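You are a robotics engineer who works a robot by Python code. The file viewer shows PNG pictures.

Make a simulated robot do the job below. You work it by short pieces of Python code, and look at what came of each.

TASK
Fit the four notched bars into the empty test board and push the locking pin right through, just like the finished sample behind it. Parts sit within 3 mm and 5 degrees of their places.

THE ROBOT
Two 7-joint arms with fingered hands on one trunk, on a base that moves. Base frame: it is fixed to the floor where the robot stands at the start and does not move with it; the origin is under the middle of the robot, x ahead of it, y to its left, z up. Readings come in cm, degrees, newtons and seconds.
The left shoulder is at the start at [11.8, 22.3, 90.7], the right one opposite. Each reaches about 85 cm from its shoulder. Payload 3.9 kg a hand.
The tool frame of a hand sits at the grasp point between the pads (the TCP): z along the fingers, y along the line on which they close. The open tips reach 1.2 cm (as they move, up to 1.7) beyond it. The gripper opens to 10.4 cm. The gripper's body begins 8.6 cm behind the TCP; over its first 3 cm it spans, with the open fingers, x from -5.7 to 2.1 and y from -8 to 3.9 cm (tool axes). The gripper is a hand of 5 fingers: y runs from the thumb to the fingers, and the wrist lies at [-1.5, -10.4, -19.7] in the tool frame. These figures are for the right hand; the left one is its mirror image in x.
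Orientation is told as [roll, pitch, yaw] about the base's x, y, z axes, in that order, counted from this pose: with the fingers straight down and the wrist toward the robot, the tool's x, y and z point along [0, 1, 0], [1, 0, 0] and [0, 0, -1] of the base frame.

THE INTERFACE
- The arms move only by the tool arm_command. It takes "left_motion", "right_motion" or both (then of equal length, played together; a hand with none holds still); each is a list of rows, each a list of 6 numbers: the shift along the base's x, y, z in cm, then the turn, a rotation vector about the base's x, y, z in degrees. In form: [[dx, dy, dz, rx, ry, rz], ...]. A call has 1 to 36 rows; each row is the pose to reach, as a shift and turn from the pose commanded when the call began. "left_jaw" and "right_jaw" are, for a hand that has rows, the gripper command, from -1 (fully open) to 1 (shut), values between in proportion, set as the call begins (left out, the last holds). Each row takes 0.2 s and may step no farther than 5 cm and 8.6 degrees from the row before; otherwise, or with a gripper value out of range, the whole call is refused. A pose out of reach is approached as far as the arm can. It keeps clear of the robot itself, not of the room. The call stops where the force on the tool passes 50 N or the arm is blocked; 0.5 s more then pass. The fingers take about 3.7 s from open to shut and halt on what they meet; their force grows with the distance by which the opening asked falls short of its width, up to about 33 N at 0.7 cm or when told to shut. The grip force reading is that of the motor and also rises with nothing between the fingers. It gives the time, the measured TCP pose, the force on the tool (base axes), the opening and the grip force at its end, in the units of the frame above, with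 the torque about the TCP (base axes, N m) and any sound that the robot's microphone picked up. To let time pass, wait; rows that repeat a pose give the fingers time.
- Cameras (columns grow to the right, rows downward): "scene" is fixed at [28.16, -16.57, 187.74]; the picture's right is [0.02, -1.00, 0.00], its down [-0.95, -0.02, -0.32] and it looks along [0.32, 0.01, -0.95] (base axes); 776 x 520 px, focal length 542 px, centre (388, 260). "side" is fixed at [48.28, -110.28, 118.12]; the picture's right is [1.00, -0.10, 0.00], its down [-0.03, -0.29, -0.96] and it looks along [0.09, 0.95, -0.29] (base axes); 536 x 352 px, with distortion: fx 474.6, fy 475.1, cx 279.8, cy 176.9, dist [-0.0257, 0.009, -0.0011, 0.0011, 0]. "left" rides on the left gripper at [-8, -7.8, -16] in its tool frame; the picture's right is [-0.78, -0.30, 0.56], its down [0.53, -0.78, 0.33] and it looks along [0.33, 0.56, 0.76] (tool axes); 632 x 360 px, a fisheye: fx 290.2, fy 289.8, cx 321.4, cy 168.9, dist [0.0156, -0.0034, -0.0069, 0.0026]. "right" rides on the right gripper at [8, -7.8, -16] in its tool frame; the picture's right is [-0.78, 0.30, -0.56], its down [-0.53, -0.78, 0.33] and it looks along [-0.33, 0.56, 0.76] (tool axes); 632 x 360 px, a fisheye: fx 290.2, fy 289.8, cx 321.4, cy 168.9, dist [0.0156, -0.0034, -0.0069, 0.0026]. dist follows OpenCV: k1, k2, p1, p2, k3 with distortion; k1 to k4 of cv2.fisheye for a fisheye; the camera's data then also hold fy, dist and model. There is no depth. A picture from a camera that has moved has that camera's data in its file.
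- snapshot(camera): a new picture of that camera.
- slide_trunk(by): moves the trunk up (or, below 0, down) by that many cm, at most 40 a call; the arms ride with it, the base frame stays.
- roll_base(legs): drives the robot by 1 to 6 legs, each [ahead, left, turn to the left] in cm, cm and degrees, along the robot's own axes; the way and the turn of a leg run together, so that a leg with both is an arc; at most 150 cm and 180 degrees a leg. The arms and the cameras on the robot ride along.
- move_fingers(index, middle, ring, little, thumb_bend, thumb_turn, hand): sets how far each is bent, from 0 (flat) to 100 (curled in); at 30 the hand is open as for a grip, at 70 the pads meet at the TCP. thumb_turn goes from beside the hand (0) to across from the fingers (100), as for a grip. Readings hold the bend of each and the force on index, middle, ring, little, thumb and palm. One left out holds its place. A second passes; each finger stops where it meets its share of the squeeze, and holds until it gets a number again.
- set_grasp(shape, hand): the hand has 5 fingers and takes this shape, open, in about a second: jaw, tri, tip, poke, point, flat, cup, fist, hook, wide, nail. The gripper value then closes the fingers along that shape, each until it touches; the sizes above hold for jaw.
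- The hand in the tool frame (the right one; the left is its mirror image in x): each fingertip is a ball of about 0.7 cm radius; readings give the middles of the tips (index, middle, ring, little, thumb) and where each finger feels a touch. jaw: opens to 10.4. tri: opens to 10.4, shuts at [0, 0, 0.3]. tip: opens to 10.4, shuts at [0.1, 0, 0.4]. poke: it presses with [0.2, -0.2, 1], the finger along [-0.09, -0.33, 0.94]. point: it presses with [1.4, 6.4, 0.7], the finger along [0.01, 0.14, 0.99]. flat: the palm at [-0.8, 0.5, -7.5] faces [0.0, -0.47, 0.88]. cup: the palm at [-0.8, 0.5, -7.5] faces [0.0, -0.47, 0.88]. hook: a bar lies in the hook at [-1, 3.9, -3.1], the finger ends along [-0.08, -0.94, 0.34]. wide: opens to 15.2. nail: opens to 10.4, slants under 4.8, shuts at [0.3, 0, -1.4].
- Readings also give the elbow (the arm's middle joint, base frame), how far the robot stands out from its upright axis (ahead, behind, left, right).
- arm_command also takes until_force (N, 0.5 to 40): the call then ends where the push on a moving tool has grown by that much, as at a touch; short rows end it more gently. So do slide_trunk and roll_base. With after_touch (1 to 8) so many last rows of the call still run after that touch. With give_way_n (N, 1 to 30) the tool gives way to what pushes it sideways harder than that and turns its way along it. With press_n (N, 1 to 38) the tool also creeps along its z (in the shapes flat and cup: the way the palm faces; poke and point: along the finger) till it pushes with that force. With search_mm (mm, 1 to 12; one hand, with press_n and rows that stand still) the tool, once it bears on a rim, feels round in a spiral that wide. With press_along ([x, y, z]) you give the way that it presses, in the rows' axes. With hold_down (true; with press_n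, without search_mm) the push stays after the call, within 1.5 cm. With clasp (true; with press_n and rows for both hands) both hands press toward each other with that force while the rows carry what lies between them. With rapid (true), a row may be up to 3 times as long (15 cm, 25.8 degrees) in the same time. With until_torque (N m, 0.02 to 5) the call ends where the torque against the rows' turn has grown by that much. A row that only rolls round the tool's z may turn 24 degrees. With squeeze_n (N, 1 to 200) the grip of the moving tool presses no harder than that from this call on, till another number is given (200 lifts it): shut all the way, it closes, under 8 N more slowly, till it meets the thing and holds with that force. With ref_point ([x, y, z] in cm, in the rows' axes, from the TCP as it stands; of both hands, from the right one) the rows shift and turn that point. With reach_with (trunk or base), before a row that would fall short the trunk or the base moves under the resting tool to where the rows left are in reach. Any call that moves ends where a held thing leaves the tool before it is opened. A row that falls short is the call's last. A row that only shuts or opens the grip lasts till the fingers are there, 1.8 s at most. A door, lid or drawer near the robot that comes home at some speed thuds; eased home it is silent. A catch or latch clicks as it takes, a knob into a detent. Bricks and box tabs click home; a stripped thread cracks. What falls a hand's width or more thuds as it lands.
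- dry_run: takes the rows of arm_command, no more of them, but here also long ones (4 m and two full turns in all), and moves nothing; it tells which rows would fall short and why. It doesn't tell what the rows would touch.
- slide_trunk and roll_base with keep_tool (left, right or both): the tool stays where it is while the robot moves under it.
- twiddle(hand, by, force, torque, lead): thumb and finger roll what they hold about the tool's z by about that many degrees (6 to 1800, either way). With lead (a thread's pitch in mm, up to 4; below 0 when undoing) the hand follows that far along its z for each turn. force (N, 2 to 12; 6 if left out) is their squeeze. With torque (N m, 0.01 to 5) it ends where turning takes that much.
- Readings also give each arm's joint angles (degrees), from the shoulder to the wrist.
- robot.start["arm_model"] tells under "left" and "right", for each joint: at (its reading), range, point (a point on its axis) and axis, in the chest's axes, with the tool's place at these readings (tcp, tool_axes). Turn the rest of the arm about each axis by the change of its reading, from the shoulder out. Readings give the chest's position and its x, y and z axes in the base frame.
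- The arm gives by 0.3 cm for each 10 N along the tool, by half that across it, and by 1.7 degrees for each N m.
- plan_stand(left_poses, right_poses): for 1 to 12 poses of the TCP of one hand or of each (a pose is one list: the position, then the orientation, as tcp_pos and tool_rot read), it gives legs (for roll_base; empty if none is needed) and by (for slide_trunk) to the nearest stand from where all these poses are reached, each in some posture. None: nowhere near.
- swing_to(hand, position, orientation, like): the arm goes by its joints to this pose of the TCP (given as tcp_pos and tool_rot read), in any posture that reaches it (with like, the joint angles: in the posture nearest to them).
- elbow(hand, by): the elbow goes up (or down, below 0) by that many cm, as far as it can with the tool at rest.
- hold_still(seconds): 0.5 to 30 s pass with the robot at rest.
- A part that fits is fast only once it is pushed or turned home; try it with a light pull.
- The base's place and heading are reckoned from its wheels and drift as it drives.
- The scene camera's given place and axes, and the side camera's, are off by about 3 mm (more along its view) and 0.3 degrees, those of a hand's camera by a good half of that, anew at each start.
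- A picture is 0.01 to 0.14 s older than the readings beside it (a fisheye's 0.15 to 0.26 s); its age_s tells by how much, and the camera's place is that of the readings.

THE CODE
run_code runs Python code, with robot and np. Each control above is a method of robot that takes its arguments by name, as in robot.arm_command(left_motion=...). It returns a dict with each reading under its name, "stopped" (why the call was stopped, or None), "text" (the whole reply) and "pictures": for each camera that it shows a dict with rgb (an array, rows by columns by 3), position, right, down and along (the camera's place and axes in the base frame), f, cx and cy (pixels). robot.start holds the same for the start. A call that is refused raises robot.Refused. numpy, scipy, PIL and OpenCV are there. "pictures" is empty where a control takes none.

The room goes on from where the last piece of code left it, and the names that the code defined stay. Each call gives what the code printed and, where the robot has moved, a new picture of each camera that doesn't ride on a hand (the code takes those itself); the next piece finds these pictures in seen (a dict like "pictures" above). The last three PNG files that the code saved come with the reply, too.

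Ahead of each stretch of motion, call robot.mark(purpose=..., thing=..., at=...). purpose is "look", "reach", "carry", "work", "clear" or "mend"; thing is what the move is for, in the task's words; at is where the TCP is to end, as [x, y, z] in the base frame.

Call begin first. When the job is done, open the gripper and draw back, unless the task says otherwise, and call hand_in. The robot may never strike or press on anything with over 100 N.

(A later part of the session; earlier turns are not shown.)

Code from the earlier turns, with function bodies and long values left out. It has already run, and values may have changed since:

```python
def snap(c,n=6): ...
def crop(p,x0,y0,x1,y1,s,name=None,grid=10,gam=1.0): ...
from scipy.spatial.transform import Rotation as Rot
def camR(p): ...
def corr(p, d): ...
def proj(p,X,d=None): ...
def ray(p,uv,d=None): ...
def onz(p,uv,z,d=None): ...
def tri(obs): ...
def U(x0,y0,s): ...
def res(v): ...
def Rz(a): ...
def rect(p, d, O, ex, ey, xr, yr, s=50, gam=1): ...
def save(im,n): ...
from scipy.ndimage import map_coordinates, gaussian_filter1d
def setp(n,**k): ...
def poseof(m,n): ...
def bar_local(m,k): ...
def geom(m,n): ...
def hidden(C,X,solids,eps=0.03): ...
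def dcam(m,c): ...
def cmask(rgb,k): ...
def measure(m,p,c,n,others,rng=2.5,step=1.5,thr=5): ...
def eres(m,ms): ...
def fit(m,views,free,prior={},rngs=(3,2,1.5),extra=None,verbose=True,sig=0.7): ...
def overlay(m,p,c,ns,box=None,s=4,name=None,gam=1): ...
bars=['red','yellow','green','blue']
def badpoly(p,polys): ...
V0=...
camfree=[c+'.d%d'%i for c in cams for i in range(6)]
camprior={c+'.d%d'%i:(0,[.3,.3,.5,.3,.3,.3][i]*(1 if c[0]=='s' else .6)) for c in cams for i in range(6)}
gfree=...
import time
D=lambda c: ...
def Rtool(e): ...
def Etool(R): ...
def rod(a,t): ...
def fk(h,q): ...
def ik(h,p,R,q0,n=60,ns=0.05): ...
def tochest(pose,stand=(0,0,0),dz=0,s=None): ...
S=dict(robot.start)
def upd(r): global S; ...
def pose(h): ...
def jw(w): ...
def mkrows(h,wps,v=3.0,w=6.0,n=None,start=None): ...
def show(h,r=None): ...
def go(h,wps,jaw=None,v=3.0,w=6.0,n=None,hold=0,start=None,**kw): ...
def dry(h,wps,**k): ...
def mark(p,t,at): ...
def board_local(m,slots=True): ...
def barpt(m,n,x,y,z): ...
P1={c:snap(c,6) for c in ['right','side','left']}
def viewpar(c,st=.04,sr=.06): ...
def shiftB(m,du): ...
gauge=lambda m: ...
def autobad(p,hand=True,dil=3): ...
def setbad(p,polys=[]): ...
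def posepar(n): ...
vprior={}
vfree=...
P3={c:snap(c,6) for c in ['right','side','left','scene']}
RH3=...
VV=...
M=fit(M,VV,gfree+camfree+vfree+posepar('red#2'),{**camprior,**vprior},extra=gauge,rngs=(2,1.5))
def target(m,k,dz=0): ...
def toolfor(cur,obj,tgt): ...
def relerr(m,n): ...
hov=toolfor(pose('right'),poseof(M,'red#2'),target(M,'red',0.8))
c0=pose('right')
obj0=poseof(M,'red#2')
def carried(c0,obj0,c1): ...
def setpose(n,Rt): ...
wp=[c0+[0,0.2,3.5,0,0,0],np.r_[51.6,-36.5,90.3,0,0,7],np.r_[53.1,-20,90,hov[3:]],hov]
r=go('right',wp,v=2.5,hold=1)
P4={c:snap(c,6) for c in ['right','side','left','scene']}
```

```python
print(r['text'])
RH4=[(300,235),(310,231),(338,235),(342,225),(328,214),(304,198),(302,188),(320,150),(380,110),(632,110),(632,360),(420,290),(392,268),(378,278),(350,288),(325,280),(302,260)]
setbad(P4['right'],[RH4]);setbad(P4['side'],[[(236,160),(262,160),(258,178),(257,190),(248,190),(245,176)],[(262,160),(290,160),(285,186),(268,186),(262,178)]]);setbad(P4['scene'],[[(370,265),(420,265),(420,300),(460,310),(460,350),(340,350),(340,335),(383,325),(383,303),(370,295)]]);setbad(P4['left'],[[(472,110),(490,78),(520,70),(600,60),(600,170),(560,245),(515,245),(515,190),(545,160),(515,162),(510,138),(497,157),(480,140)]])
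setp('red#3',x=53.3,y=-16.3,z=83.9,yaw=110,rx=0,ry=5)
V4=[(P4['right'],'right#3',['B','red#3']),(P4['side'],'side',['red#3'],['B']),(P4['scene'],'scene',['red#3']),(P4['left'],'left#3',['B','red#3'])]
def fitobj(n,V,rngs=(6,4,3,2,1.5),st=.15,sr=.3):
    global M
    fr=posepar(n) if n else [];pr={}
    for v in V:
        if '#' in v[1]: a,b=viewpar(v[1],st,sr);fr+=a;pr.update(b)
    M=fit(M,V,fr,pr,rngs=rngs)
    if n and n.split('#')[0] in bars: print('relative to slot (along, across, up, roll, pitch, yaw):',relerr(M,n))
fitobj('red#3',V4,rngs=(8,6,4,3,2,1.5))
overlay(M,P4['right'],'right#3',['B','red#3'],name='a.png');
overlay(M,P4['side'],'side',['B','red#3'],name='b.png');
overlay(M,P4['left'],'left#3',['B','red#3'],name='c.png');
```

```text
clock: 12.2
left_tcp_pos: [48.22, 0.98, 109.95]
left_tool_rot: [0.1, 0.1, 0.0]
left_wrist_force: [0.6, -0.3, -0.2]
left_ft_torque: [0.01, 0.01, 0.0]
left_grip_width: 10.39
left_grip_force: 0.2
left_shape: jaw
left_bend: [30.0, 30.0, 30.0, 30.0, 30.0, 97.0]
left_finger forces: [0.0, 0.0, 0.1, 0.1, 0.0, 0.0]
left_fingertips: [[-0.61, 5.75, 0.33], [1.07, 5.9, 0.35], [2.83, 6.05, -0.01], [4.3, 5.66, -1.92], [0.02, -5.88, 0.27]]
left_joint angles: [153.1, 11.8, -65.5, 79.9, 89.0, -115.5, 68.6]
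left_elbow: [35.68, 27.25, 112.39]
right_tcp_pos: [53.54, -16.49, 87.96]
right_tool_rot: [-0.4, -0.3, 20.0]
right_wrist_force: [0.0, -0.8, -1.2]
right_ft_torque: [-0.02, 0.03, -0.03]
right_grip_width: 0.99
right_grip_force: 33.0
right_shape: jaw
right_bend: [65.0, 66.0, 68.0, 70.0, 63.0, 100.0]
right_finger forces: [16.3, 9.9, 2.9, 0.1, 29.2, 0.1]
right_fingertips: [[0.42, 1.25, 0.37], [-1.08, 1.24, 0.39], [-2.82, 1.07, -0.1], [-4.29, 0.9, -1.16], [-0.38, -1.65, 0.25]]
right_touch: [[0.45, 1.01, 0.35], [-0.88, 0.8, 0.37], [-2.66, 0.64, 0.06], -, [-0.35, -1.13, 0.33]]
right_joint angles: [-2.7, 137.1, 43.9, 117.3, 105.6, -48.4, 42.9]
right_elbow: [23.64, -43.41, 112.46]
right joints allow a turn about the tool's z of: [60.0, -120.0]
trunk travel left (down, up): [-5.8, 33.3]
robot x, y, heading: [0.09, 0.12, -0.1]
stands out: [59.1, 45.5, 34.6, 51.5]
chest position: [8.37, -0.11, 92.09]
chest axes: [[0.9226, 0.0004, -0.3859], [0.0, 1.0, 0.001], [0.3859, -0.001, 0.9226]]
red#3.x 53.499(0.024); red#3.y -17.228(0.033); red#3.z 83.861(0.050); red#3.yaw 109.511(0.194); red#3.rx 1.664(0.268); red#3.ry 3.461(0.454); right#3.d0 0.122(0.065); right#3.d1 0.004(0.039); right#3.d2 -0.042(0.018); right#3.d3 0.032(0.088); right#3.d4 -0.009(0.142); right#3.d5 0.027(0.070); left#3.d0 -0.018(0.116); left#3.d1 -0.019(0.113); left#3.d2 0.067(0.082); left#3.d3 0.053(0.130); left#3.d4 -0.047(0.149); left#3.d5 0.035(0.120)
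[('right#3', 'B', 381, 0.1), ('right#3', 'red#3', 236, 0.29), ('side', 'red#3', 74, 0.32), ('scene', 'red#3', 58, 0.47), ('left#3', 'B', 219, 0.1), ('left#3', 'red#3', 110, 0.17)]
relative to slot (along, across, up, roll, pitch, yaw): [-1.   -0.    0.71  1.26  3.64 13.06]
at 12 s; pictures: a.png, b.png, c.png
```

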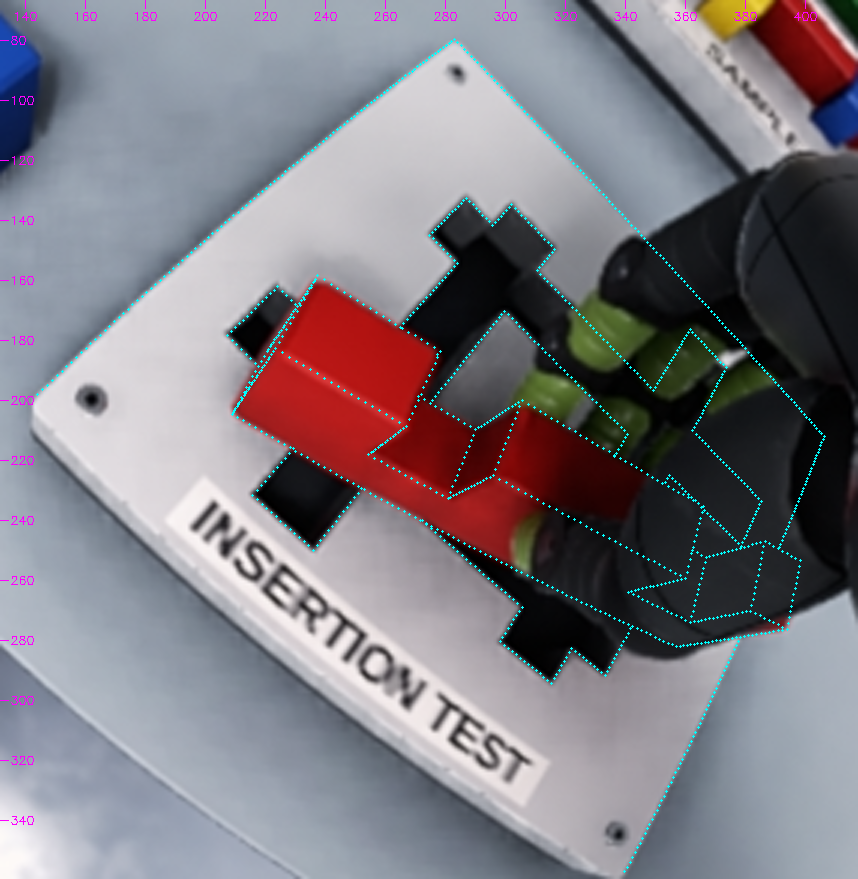

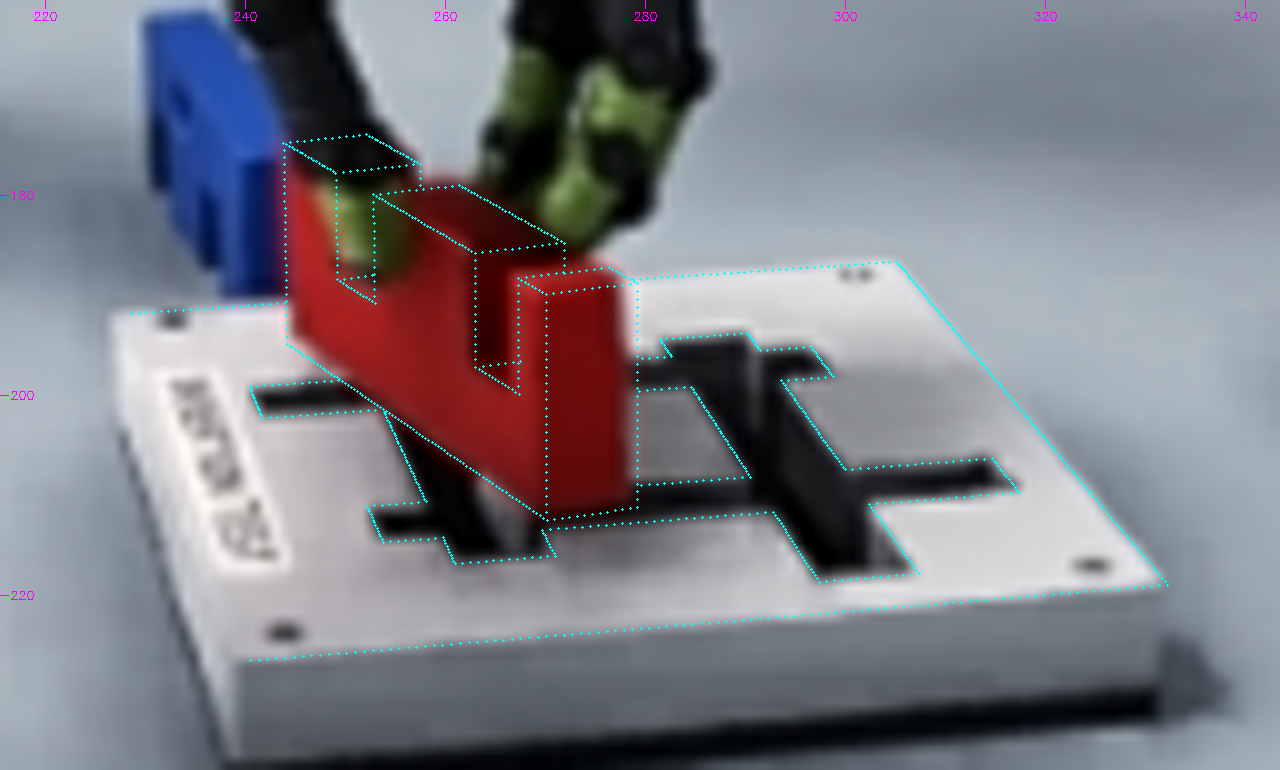

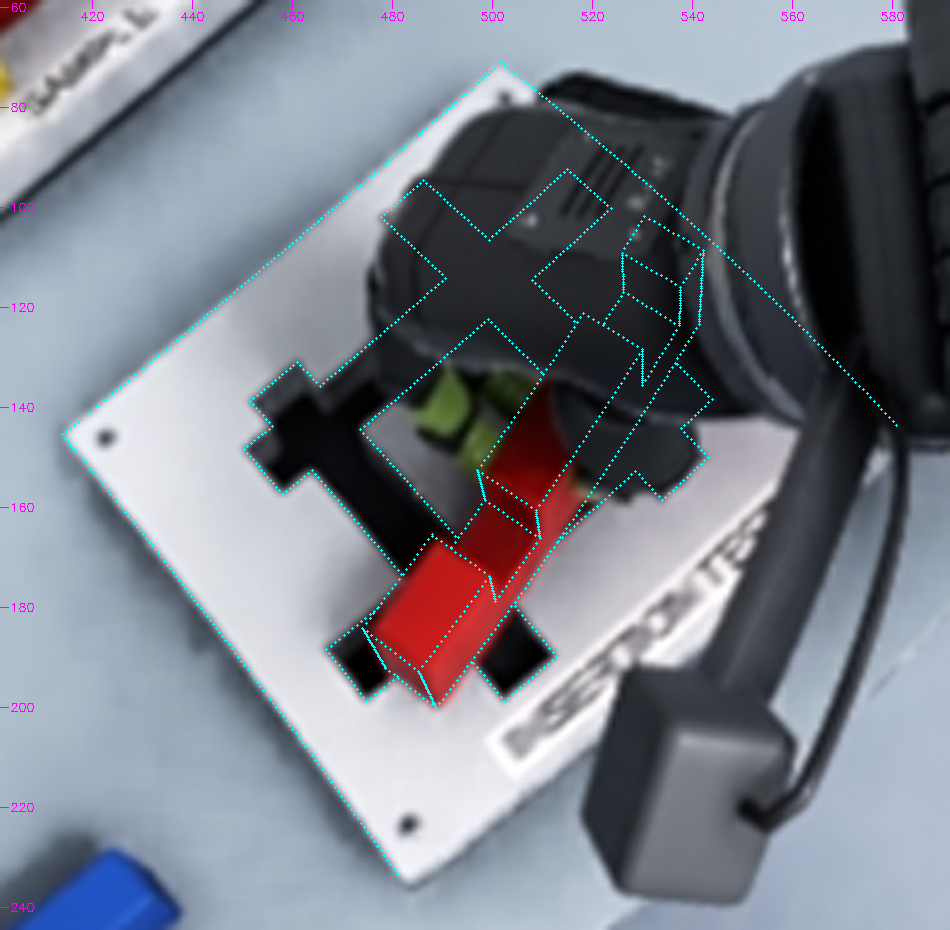

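```python
c0=pose('right');obj0=poseof(M,'red#3')
hov=toolfor(c0,obj0,target(M,'red',0.7));print(hov)
r=go('right',[hov],v=1.5,w=4,hold=2,jaw=1,squeeze_n=16);print(S['right_touch'],S['right_fingertips'])
def look(cs,n=5): return {c:snap(c,n if c in('left','right') else 2) for c in cs}
P5=look(['right','side','left','scene'])
setpose('red#4',carried(c0,obj0,pose('right')))
setbad(P5['right'],[RH4]);setbad(P5['side'],[[(236,160),(258,160),(254,178),(254,190),(246,190),(243,176)],[(262,160),(290,160),(285,188),(266,188),(262,178)]]);setbad(P5['scene'],[[(370,265),(420,265),(420,300),(460,310),(460,350),(340,350),(340,335),(380,325),(380,303),(370,295)]]);setbad(P5['left'],[[(472,110),(490,78),(520,70),(600,60),(600,170),(560,245),(500,245),(500,200),(535,160),(515,162),(510,138),(497,157),(480,140)]])
V5=[(P5['right'],'right#4',['B','red#4']),(P5['side'],'side',['red#4'],['B']),(P5['scene'],'scene',['red#4']),(P5['left'],'left#4',['B','red#4'])]
fitobj('red#4',V5,rngs=(8,6,4,3,2,1.5))
overlay(M,P5['right'],'right#4',['B','red#4'],name='a.png');
overlay(M,P5['side'],'side',['B','red#4'],name='b.png');
overlay(M,P5['left'],'left#4',['B','red#4'],name='c.png');
```

```text
[ 53.5  -15.79  87.99   3.05  -1.99   6.87]
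stopped: None | t 13.9 | pos [53.28, -15.89, 88.05] rot [2.8, -2.1, 7.2] F [-0.4, -0.1, -1.1] T [-0.01, 0.0, -0.01] w 1.14 gf 15.9 ff [9.3, 4.9, 1.4, 0.0, 15.7, 0.0]
[[0.63, 0.9, 0.49], [-0.95, 0.72, 0.36], [-2.73, 0.45, 0.03], None, [-0.1, -1.2, 0.32]] [[0.66, 1.38, 0.41], [-1.08, 1.24, 0.39], [-2.79, 0.95, -0.05], [-4.29, 0.9, -1.16], [0.01, -1.72, 0.28]]
red#4.x 53.303(0.016); red#4.y -15.845(0.019); red#4.z 83.962(0.033); red#4.yaw 89.259(0.129); red#4.rx -0.928(0.227); red#4.ry -2.207(0.245); right#4.d0 0.106(0.062); right#4.d1 0.075(0.039); right#4.d2 -0.036(0.021); right#4.d3 -0.006(0.093); right#4.d4 0.191(0.133); right#4.d5 -0.040(0.076); left#4.d0 0.065(0.114); left#4.d1 -0.023(0.105); left#4.d2 0.067(0.085); left#4.d3 0.123(0.125); left#4.d4 -0.171(0.147); left#4.d5 -0.013(0.117)
[('right#4', 'B', 342, 0.09), ('right#4', 'red#4', 271, 0.13), ('side', 'red#4', 38, 0.14), ('scene', 'red#4', 51, 0.18), ('left#4', 'B', 203, 0.09), ('left#4', 'red#4', 103, 0.25)]
relative to slot (along, across, up, roll, pitch, yaw): [ 0.4   0.04  0.81 -1.06 -2.15 -7.16]
at 14 s; pictures: scene, side, a.png, b.png, c.png
```

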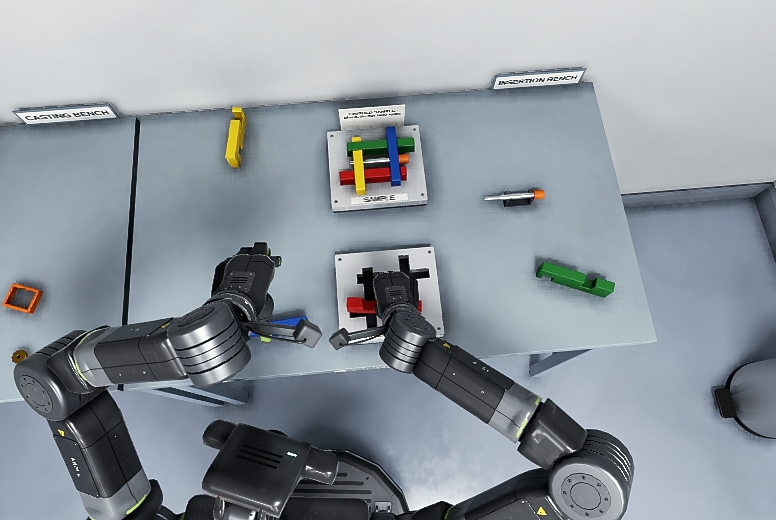

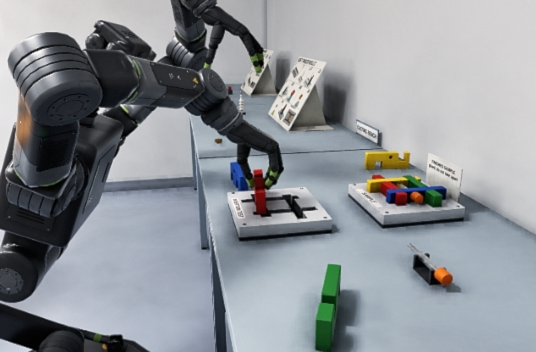

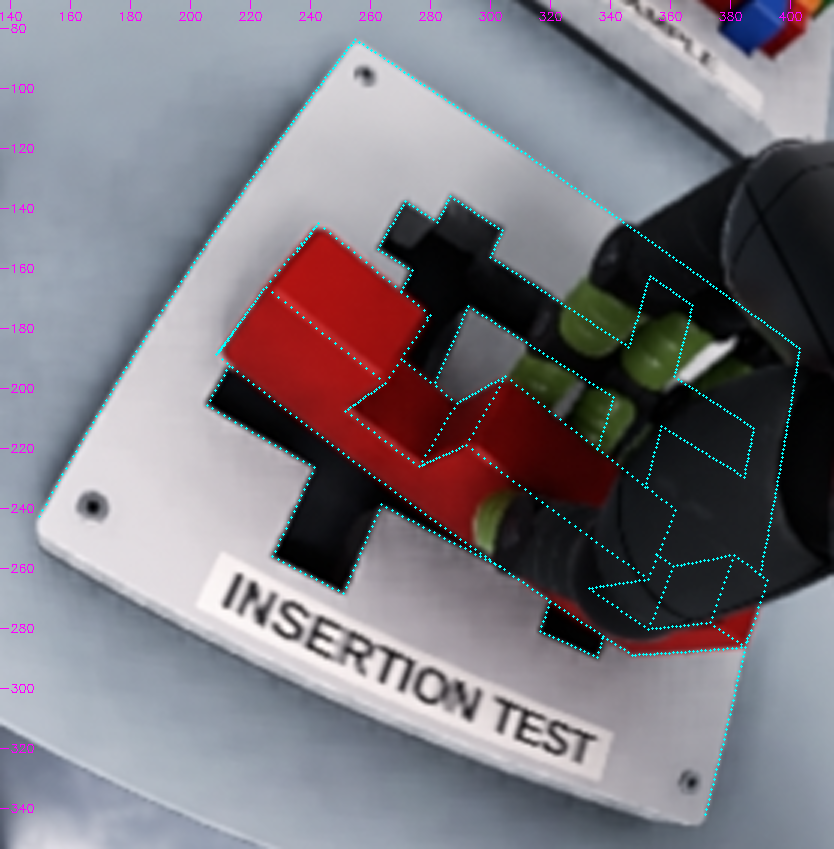

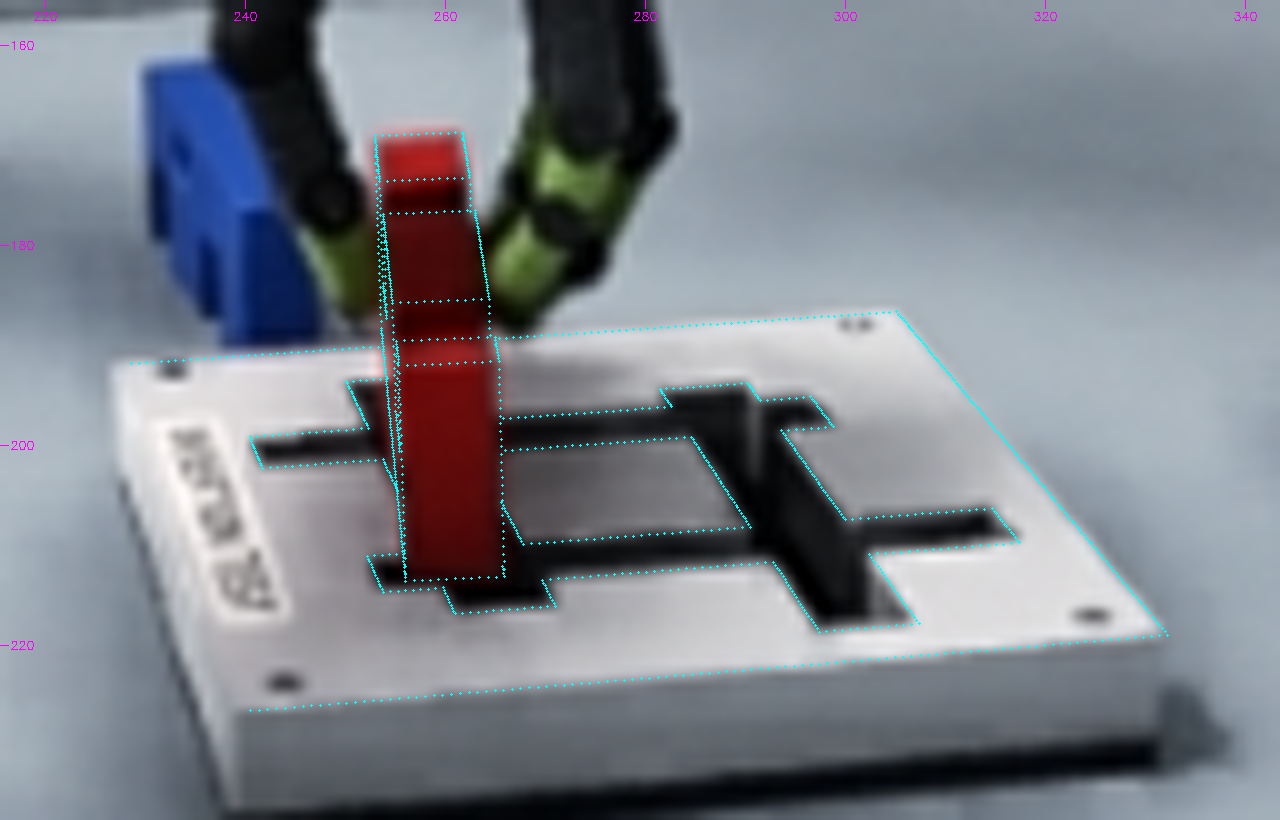

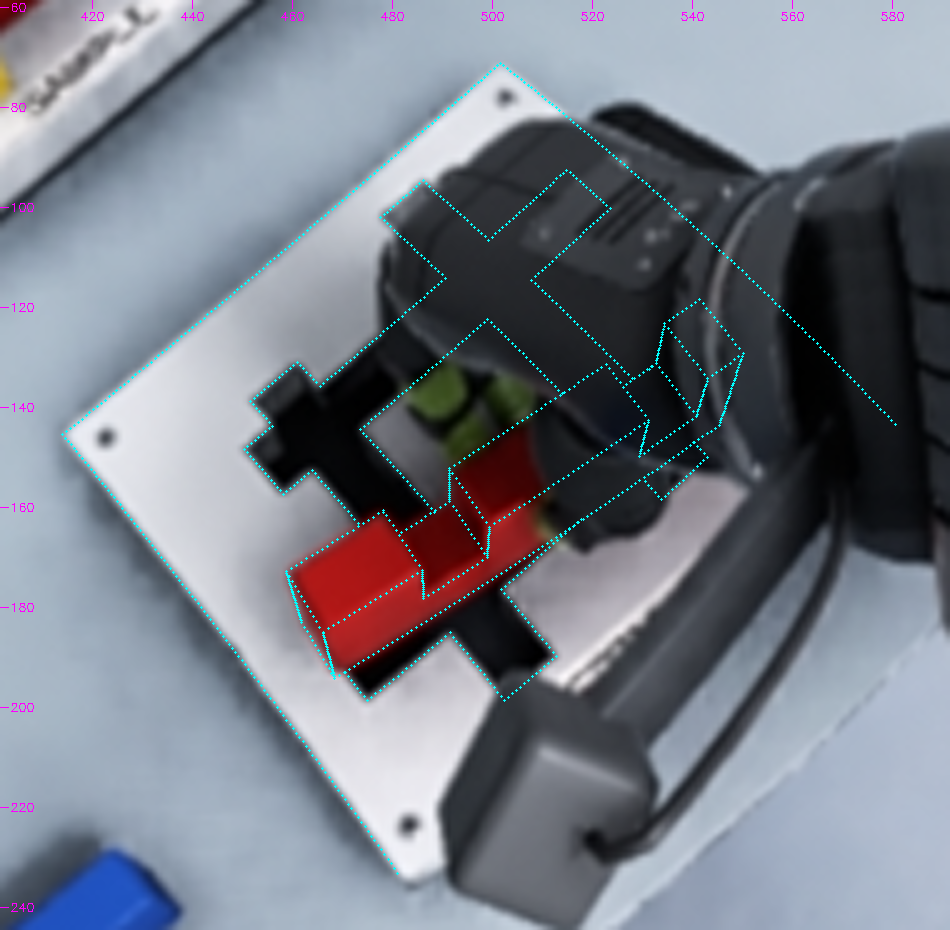

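```python
c0=pose('right');obj0=poseof(M,'red#4')
hov=toolfor(c0,obj0,target(M,'red',0.4));print(hov)
r=go('right',[hov],v=1.0,w=3,hold=1);print(S['right_touch'],S['right_fingertips'])
P6=look(['right','side','left','scene'])
setpose('red#5',carried(c0,obj0,pose('right')));print('predicted',relerr(M,'red#5'))
RH5=[(292,232),(304,229),(338,233),(342,225),(328,212),(306,194),(304,186),(320,150),(380,110),(632,110),(632,360),(420,290),(392,268),(378,278),(350,286),(325,280),(296,258)]
def badred(P):
    setbad(P['right'],[RH5]);setbad(P['side'],[[(236,160),(258,160),(256,178),(256,190),(246,190),(243,176)],[(262,160),(290,160),(285,188),(266,190),(262,178)]]);setbad(P['scene'],[[(370,265),(420,265),(420,300),(460,310),(460,350),(340,350),(340,335),(380,325),(380,303),(370,295)]]);setbad(P['left'],[[(472,110),(490,78),(520,70),(600,60),(600,170),(560,245),(500,245),(500,200),(535,160),(515,162),(510,138),(497,157),(480,140)]])
badred(P6)
V6=[(P6['right'],'right#5',['B','red#5']),(P6['side'],'side',['red#5'],['B']),(P6['scene'],'scene',['red#5']),(P6['left'],'left#5',['B','red#5'])]
fitobj('red#5',V6,rngs=(6,4,3,2,1.5))
overlay(M,P6['right'],'right#5',['B','red#5'],name='a.png');
overlay(M,P6['side'],'side',['B','red#5'],name='b.png');
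crop(P6['right'],195,125,405,305,6,'c.png',grid=20,gam=.7);
```

```text
[ 53.42 -16.12  87.64   0.74  -0.87  14.41]
stopped: None | t 15.3 | pos [53.53, -16.02, 87.61] rot [1.1, -1.1, 14.1] F [-0.7, -0.4, -0.9] T [-0.02, -0.01, 0.01] w 1.14 gf 16.1 ff [9.1, 4.9, 1.4, 0.0, 15.7, 0.0]
[[0.63, 0.84, 0.37], [-1.0, 0.67, 0.37], [-2.69, 0.39, -0.02], None, [-0.06, -1.19, 0.29]] [[0.66, 1.38, 0.41], [-1.08, 1.24, 0.39], [-2.79, 0.95, -0.05], [-4.29, 0.9, -1.16], [0.01, -1.72, 0.28]]
predicted [ 0.11 -0.14  0.37 -0.17 -0.38 -0.3 ]
red#5.x 53.149(0.023); red#5.y -16.144(0.025); red#5.z 83.647(0.041); red#5.yaw 96.320(0.162); red#5.rx 2.947(0.335); red#5.ry -0.761(0.304); right#5.d0 0.145(0.062); right#5.d1 0.013(0.037); right#5.d2 -0.029(0.019); right#5.d3 0.215(0.089); right#5.d4 -0.214(0.139); right#5.d5 -0.161(0.067); left#5.d0 0.091(0.114); left#5.d1 -0.046(0.109); left#5.d2 0.069(0.084); left#5.d3 0.131(0.127); left#5.d4 -0.160(0.147); left#5.d5 0.002(0.119)
[('right#5', 'B', 365, 0.09), ('right#5', 'red#5', 235, 0.22), ('side', 'red#5', 48, 0.26), ('scene', 'red#5', 61, 0.25), ('left#5', 'B', 209, 0.09), ('left#5', 'red#5', 106, 0.25)]
relative to slot (along, across, up, roll, pitch, yaw): [ 0.12  0.22  0.49  2.95 -0.76 -0.06]
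at 15 s; pictures: scene, side, a.png, b.png, c.png
```

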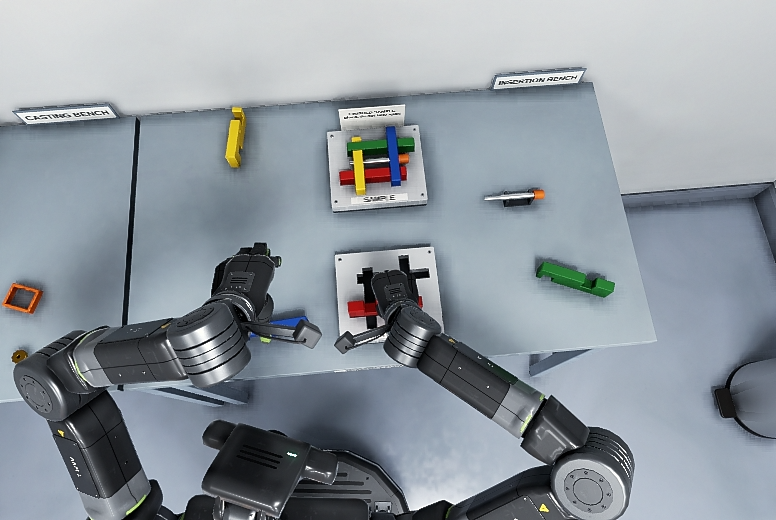

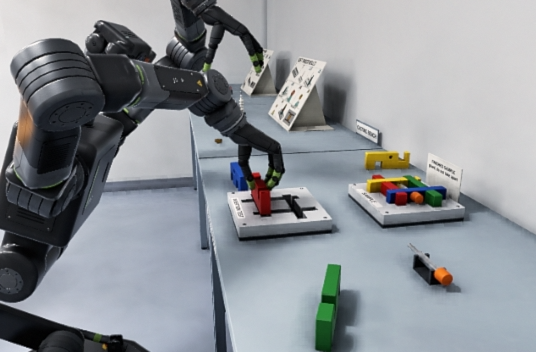

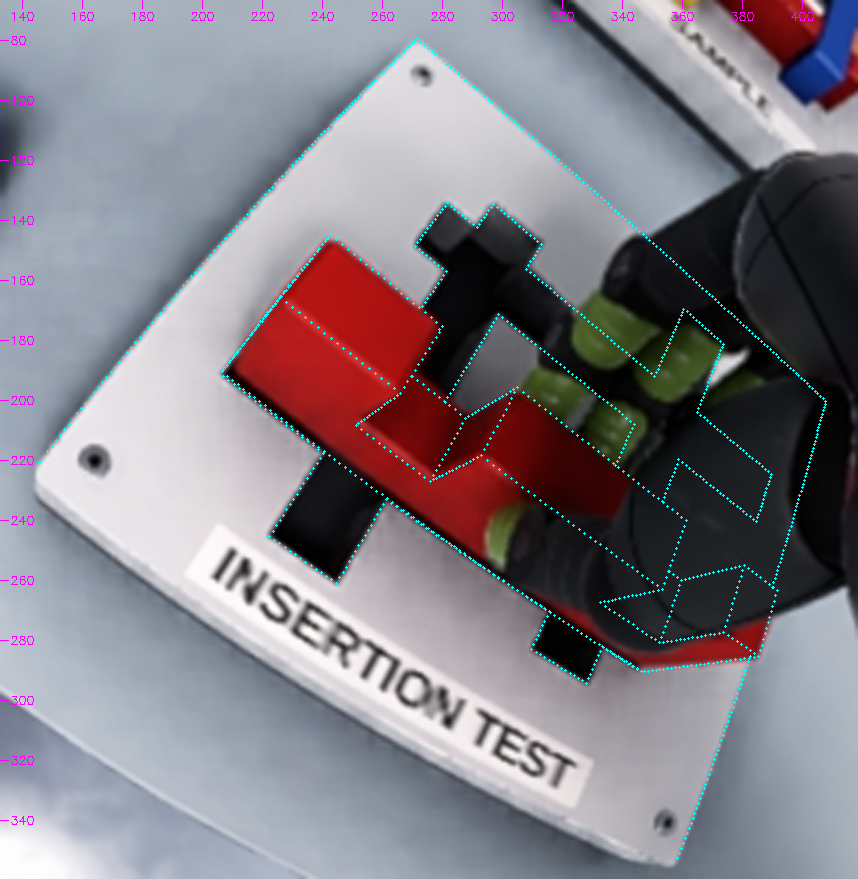

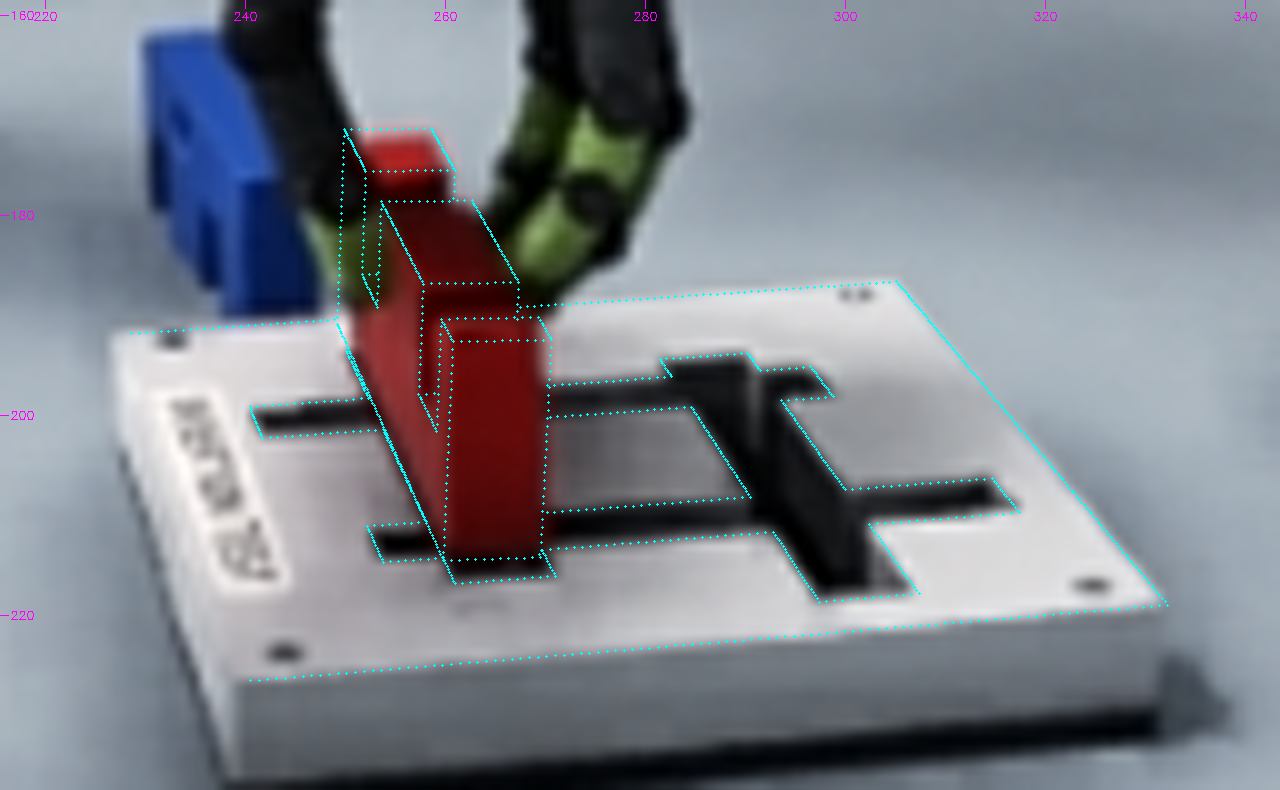

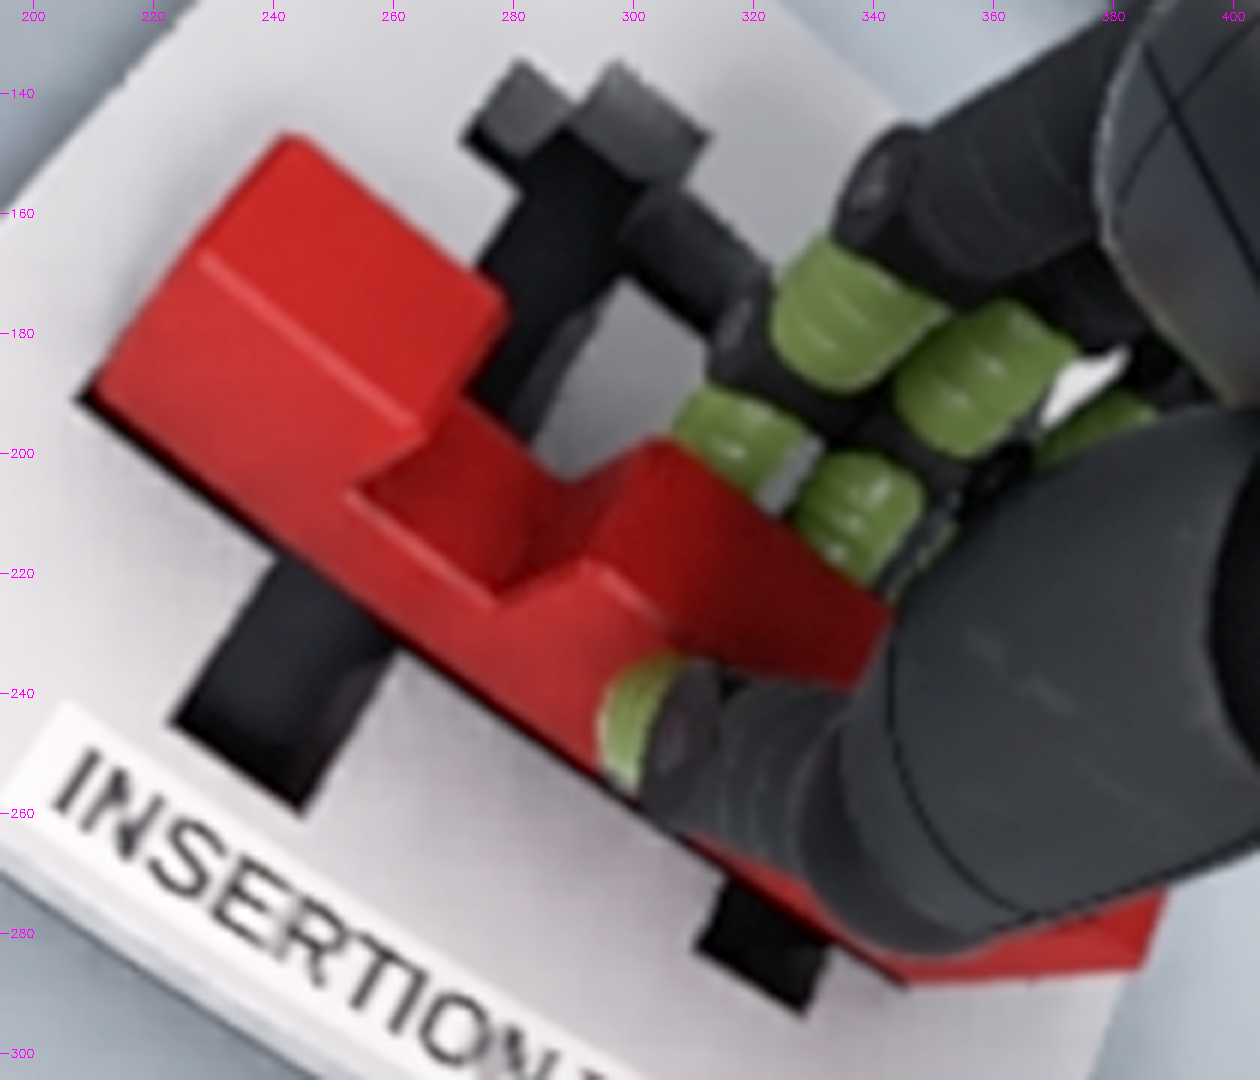

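```python
import inspect
from scipy.ndimage import spline_filter
def measure(m,p,c,n,others,rng=2.5,step=1.5,thr=5):
    E,sol=geom(m,n);sols=[sol]+[geom(m,o)[1] for o in others if o!=n];d=dcam(m,c);R,C=corr(p,d)
    a=proj(p,E[:,0],d);b=proj(p,E[:,1],d);ln=np.linalg.norm(b-a,axis=1);I=[];T=[];k_=n.split('#')[0]
    for i,l in enumerate(ln):
        if l<5 or l>900: continue
        t=np.arange(2,l-2+1e-6,step)/l;I+=[i]*len(t);T+=list(t)
    if not I: return None
    I=np.array(I);T=np.array(T);X=E[I,0]+(E[I,1]-E[I,0])*T[:,None]
    uv=proj(p,X,d);tg=proj(p,X+(E[I,1]-E[I,0])*1e-3,d)-uv;tg/=np.linalg.norm(tg,axis=1)[:,None];N=np.c_[-tg[:,1],tg[:,0]]
    h,w=p['rgb'].shape[:2]
    ok=~hidden(C,X,sols)&(uv[:,0]>3)&(uv[:,0]<w-4)&(uv[:,1]>3)&(uv[:,1]<h-4)&((X-C)@R[2]>0)
    I,T,uv,N,tg=I[ok],T[ok],uv[ok],N[ok],tg[ok]
    if len(I)==0: return None
    dd=uv[:,None]-uv[None];near=(np.abs((dd*N[:,None]).sum(2))<2.2)&(np.abs((dd*tg[:,None]).sum(2))<step)&(I[:,None]!=I[None])&(np.abs(tg@tg.T)>.9)
    ok=~near.any(1)
    s=np.arange(-rng-1.5,rng+1.51,.1);pts=uv[:,None]+N[:,None]*s[None,:,None];co=[pts[...,1],pts[...,0]]
    if 'sp' not in p: p['sp']=[spline_filter(p['rgb'][...,k].astype(float),3) for k in range(3)]
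    if 'mk'+k_ not in p: p['mk'+k_]=cmask(p['rgb'],k_).astype(float)
    pr=np.stack([map_coordinates(p['sp'][k],co,order=3,mode='nearest',prefilter=False) for k in range(3)],-1)
    g=np.linalg.norm(gaussian_filter1d(pr,4,axis=1,order=1,mode='nearest'),axis=2)*10
    mk=map_coordinates(p['mk'+k_],co,order=1)>.5;m1=np.roll(mk,14,1);m2=np.roll(mk,-14,1)
    sc=g*(m1|m2)*(g>=np.roll(g,1,1))*(g>=np.roll(g,-1,1))*(np.abs(s)<=rng)*np.exp(-.5*(s/rng)**2)
    j=sc.argmax(1);ar=np.arange(len(j));gm=g[ar,j];ok&=(sc.max(1)>0)&(gm>thr)
    q=uv+N*s[j][:,None];wt=np.where((m1&m2)[ar,j],.35,1.)*np.clip(gm/25,.3,1)
    if 'bad' in p: ok&=~(map_coordinates(p['bad'].astype(float),q[:,::-1].T,order=0)>.5)
    return dict(p=p,c=c,n=n,I=I[ok],T=T[ok],q=q[ok],N=N[ok],w=wt[ok])
setpose('red#5',carried(c0,obj0,pose('right')))
fitobj('red#5',V6,rngs=(3,2,1.5))
for c in ['right#4','right#5','left#4','left#5']:
    f1,p1=viewpar(c,.12,.2);vfree+=f1;vprior.update(p1)
VV+=V5+V6
t=time.time()
M=fit(M,VV,gfree+camfree+vfree+posepar('red#2')+posepar('red#4')+posepar('red#5'),{**camprior,**vprior},extra=gauge,rngs=(1.5,));print(time.time()-t)
print(relerr(M,'red#5'))
overlay(M,P6['right'],'right#5',['B','red#5'],box=(195,125,405,305),s=6,name='a.png');
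overlay(M,P6['side'],'side',['B','red#5'],name='b.png');
```

```text
red#5.x 53.353(0.018); red#5.y -16.135(0.022); red#5.z 83.682(0.038); red#5.yaw 96.042(0.138); red#5.rx -0.671(0.227); red#5.ry -0.573(0.285); right#5.d0 0.170(0.062); right#5.d1 0.007(0.037); right#5.d2 -0.035(0.019); right#5.d3 0.238(0.088); right#5.d4 -0.162(0.139); right#5.d5 -0.183(0.068); left#5.d0 0.137(0.115); left#5.d1 -0.013(0.108); left#5.d2 0.097(0.086); left#5.d3 0.084(0.128); left#5.d4 -0.120(0.148); left#5.d5 0.013(0.125)
[('right#5', 'B', 363, 0.1), ('right#5', 'red#5', 281, 0.11), ('side', 'red#5', 50, 0.16), ('scene', 'red#5', 59, 0.23), ('left#5', 'B', 212, 0.09), ('left#5', 'red#5', 107, 0.35)]
relative to slot (along, across, up, roll, pitch, yaw): [ 0.1   0.02  0.53 -0.67 -0.57 -0.36]
T.z 80.279(0.181); bar.W 1.955(0.009); bar.H 4.529(0.027); bar.nw 2.146(0.014); bar.nd 2.357(0.022); B.x 56.843(0.144); B.y -16.705(0.131); B.z 83.114(0.175); B.yaw 6.434(0.096); B.a 8.970(0.024); B.b 10.155(0.022); B.sw 2.016(0.007); B.r -3.388(0.009); B.g 3.388(0.009); B.yl 3.775(0.010); B.bl -3.787(0.011); B.r0 -6.200(0.019); B.r1 7.979(0.023); B.g0 -8.590(0.025); B.g1 5.995(0.020); B.y0 -6.993(0.020); B.y1 5.591(0.024); B.b0 -5.602(0.017); B.b1 7.554(0.035); S.x 85.569(0.199); S.y -13.475(0.152); S.z 83.114(0.175); S.yaw 6.393(0.173); red.x 51.309(0.139); red.y -40.170(0.138); red.yaw 93.096(0.119); red.L 14.049(0.040); red.n0 -4.663(0.035); red.n1 2.851(0.015); yellow.x 91.744(0.220); yellow.y 17.657(0.190); yellow.yaw -0.711(0.400); yellow.L 12.368(0.105); yellow.n0 -2.718(0.104); yellow.n1 4.095(0.078); green.x 60.532(0.151); green.y -54.272(0.160); green.yaw 73.215(0.167); green.L 14.507(0.083); green.n0 -2.515(0.060); green.n1 5.088(0.100); blue.x 49.180(0.148); blue.y 5.248(0.146); blue.yaw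 -79.509(0.194); blue.L 12.966(0.082); blue.n0 -4.422(0.091); blue.n1 2.373(0.079); scene.d0 0.198(0.208); scene.d1 -0.067(0.214); scene.d2 0.227(0.207); scene.d3 0.011(0.114); scene.d4 -0.222(0.112); scene.d5 0.164(0.090); side.d0 -0.060(0.188); side.d1 -0.178(0.176); side.d2 0.274(0.251); side.d3 0.021(0.056); side.d4 -0.010(0.093); side.d5 0.005(0.054); left.d0 0.014(0.126); left.d1 0.010(0.126); left.d2 0.227(0.164); left.d3 -0.073(0.093); left.d4 0.004(0.106); left.d5 0.036(0.088); right.d0 0.022(0.128); right.d1 0.079(0.121); right.d2 -0.253(0.157); right.d3 -0.201(0.070); right.d4 0.207(0.059); right.d5 -0.152(0.076); right#1.d0 -0.060(0.055); right#1.d1 0.048(0.054); right#1.d2 0.216(0.059); right#1.d3 -0.067(0.076); right#1.d4 -0.033(0.097); right#1.d5 0.042(0.048); right#2.d0 0.003(0.057); right#2.d1 -0.050(0.056); right#2.d2 0.005(0.062); right#2.d3 -0.108(0.088); right#2.d4 0.091(0.101); right#2.d5 -0.031(0.068); right#4.d0 0.015(0.071); right#4.d1 0.066(0.061); right#4.d2 -0.007(0.054); right#4.d3 -0.049(0.093); right#4.d4 0.084(0.123); right#4.d5 -0.025(0.084); right#5.d0 0.101(0.072); right#5.d1 -0.002(0.062); right#5.d2 -0.007(0.056); right#5.d3 0.192(0.090); right#5.d4 -0.216(0.127); right#5.d5 -0.161(0.077); left#4.d0 0.079(0.092); left#4.d1 0.018(0.087); left#4.d2 0.030(0.082); left#4.d3 0.072(0.109); left#4.d4 -0.132(0.116); left#4.d5 0.000(0.112); left#5.d0 0.136(0.091); left#5.d1 0.005(0.088); left#5.d2 0.066(0.080); left#5.d3 0.066(0.109); left#5.d4 -0.105(0.116); left#5.d5 0.028(0.110); red#2.x 51.240(0.139); red#2.y -40.032(0.139); red#2.z 80.269(0.180); red#2.yaw 79.725(0.141); red#2.rx 0.702(0.254); red#2.ry -0.012(0.209); red#4.x 53.297(0.141); red#4.y -15.827(0.130); red#4.z 83.939(0.178); red#4.yaw 89.252(0.170); red#4.rx -1.047(0.252); red#4.ry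 -2.061(0.268); red#5.x 53.347(0.141); red#5.y -16.124(0.131); red#5.z 83.651(0.180); red#5.yaw 96.032(0.181); red#5.rx -0.631(0.255); red#5.ry -0.347(0.328)
[('scene', 'B', 412, 0.12), ('scene', 'S', 103, 0.12), ('scene', 'red', 136, 0.17), ('scene', 'green', 169, 0.17), ('scene', 'yellow', 124, 0.13), ('side', 'B', 253, 0.1), ('side', 'S', 64, 0.14), ('side', 'red', 102, 0.12), ('side', 'yellow', 44, 0.19), ('side', 'green', 102, 0.14), ('side', 'blue', 52, 0.1), ('left', 'B', 524, 0.1), ('left', 'S', 80, 0.08), ('left', 'blue', 162, 0.12), ('left', 'red', 98, 0.13), ('right', 'B', 415, 0.08), ('right', 'S', 28, 0.02), ('right', 'blue', 152, 0.09), ('right', 'red', 186, 0.1), ('right', 'green', 85, 0.11), ('right#1', 'B', 579, 0.07), ('right#1', 'red', 270, 0.11), ('right#2', 'B', 366, 0.08), ('right#2', 'red#2', 338, 0.09), ('side', 'red#2', 83, 0.15), ('scene', 'red#2', 64, 0.17), ('left', 'red#2', 103, 0.18), ('right#4', 'B', 340, 0.07), ('right#4', 'red#4', 277, 0.1), ('side', 'red#4', 40, 0.13), ('scene', 'red#4', 54, 0.18), ('left#4', 'B', 198, 0.08), ('left#4', 'red#4', 108, 0.21), ('right#5', 'B', 365, 0.08), ('right#5', 'red#5', 266, 0.09), ('side', 'red#5', 51, 0.15), ('scene', 'red#5', 55, 0.24), ('left#5', 'B', 213, 0.07), ('left#5', 'red#5', 108, 0.36)]
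7.1582043170928955
[ 0.08  0.02  0.54 -0.63 -0.34 -0.4 ]
at 15 s; pictures: a.png, b.png
```

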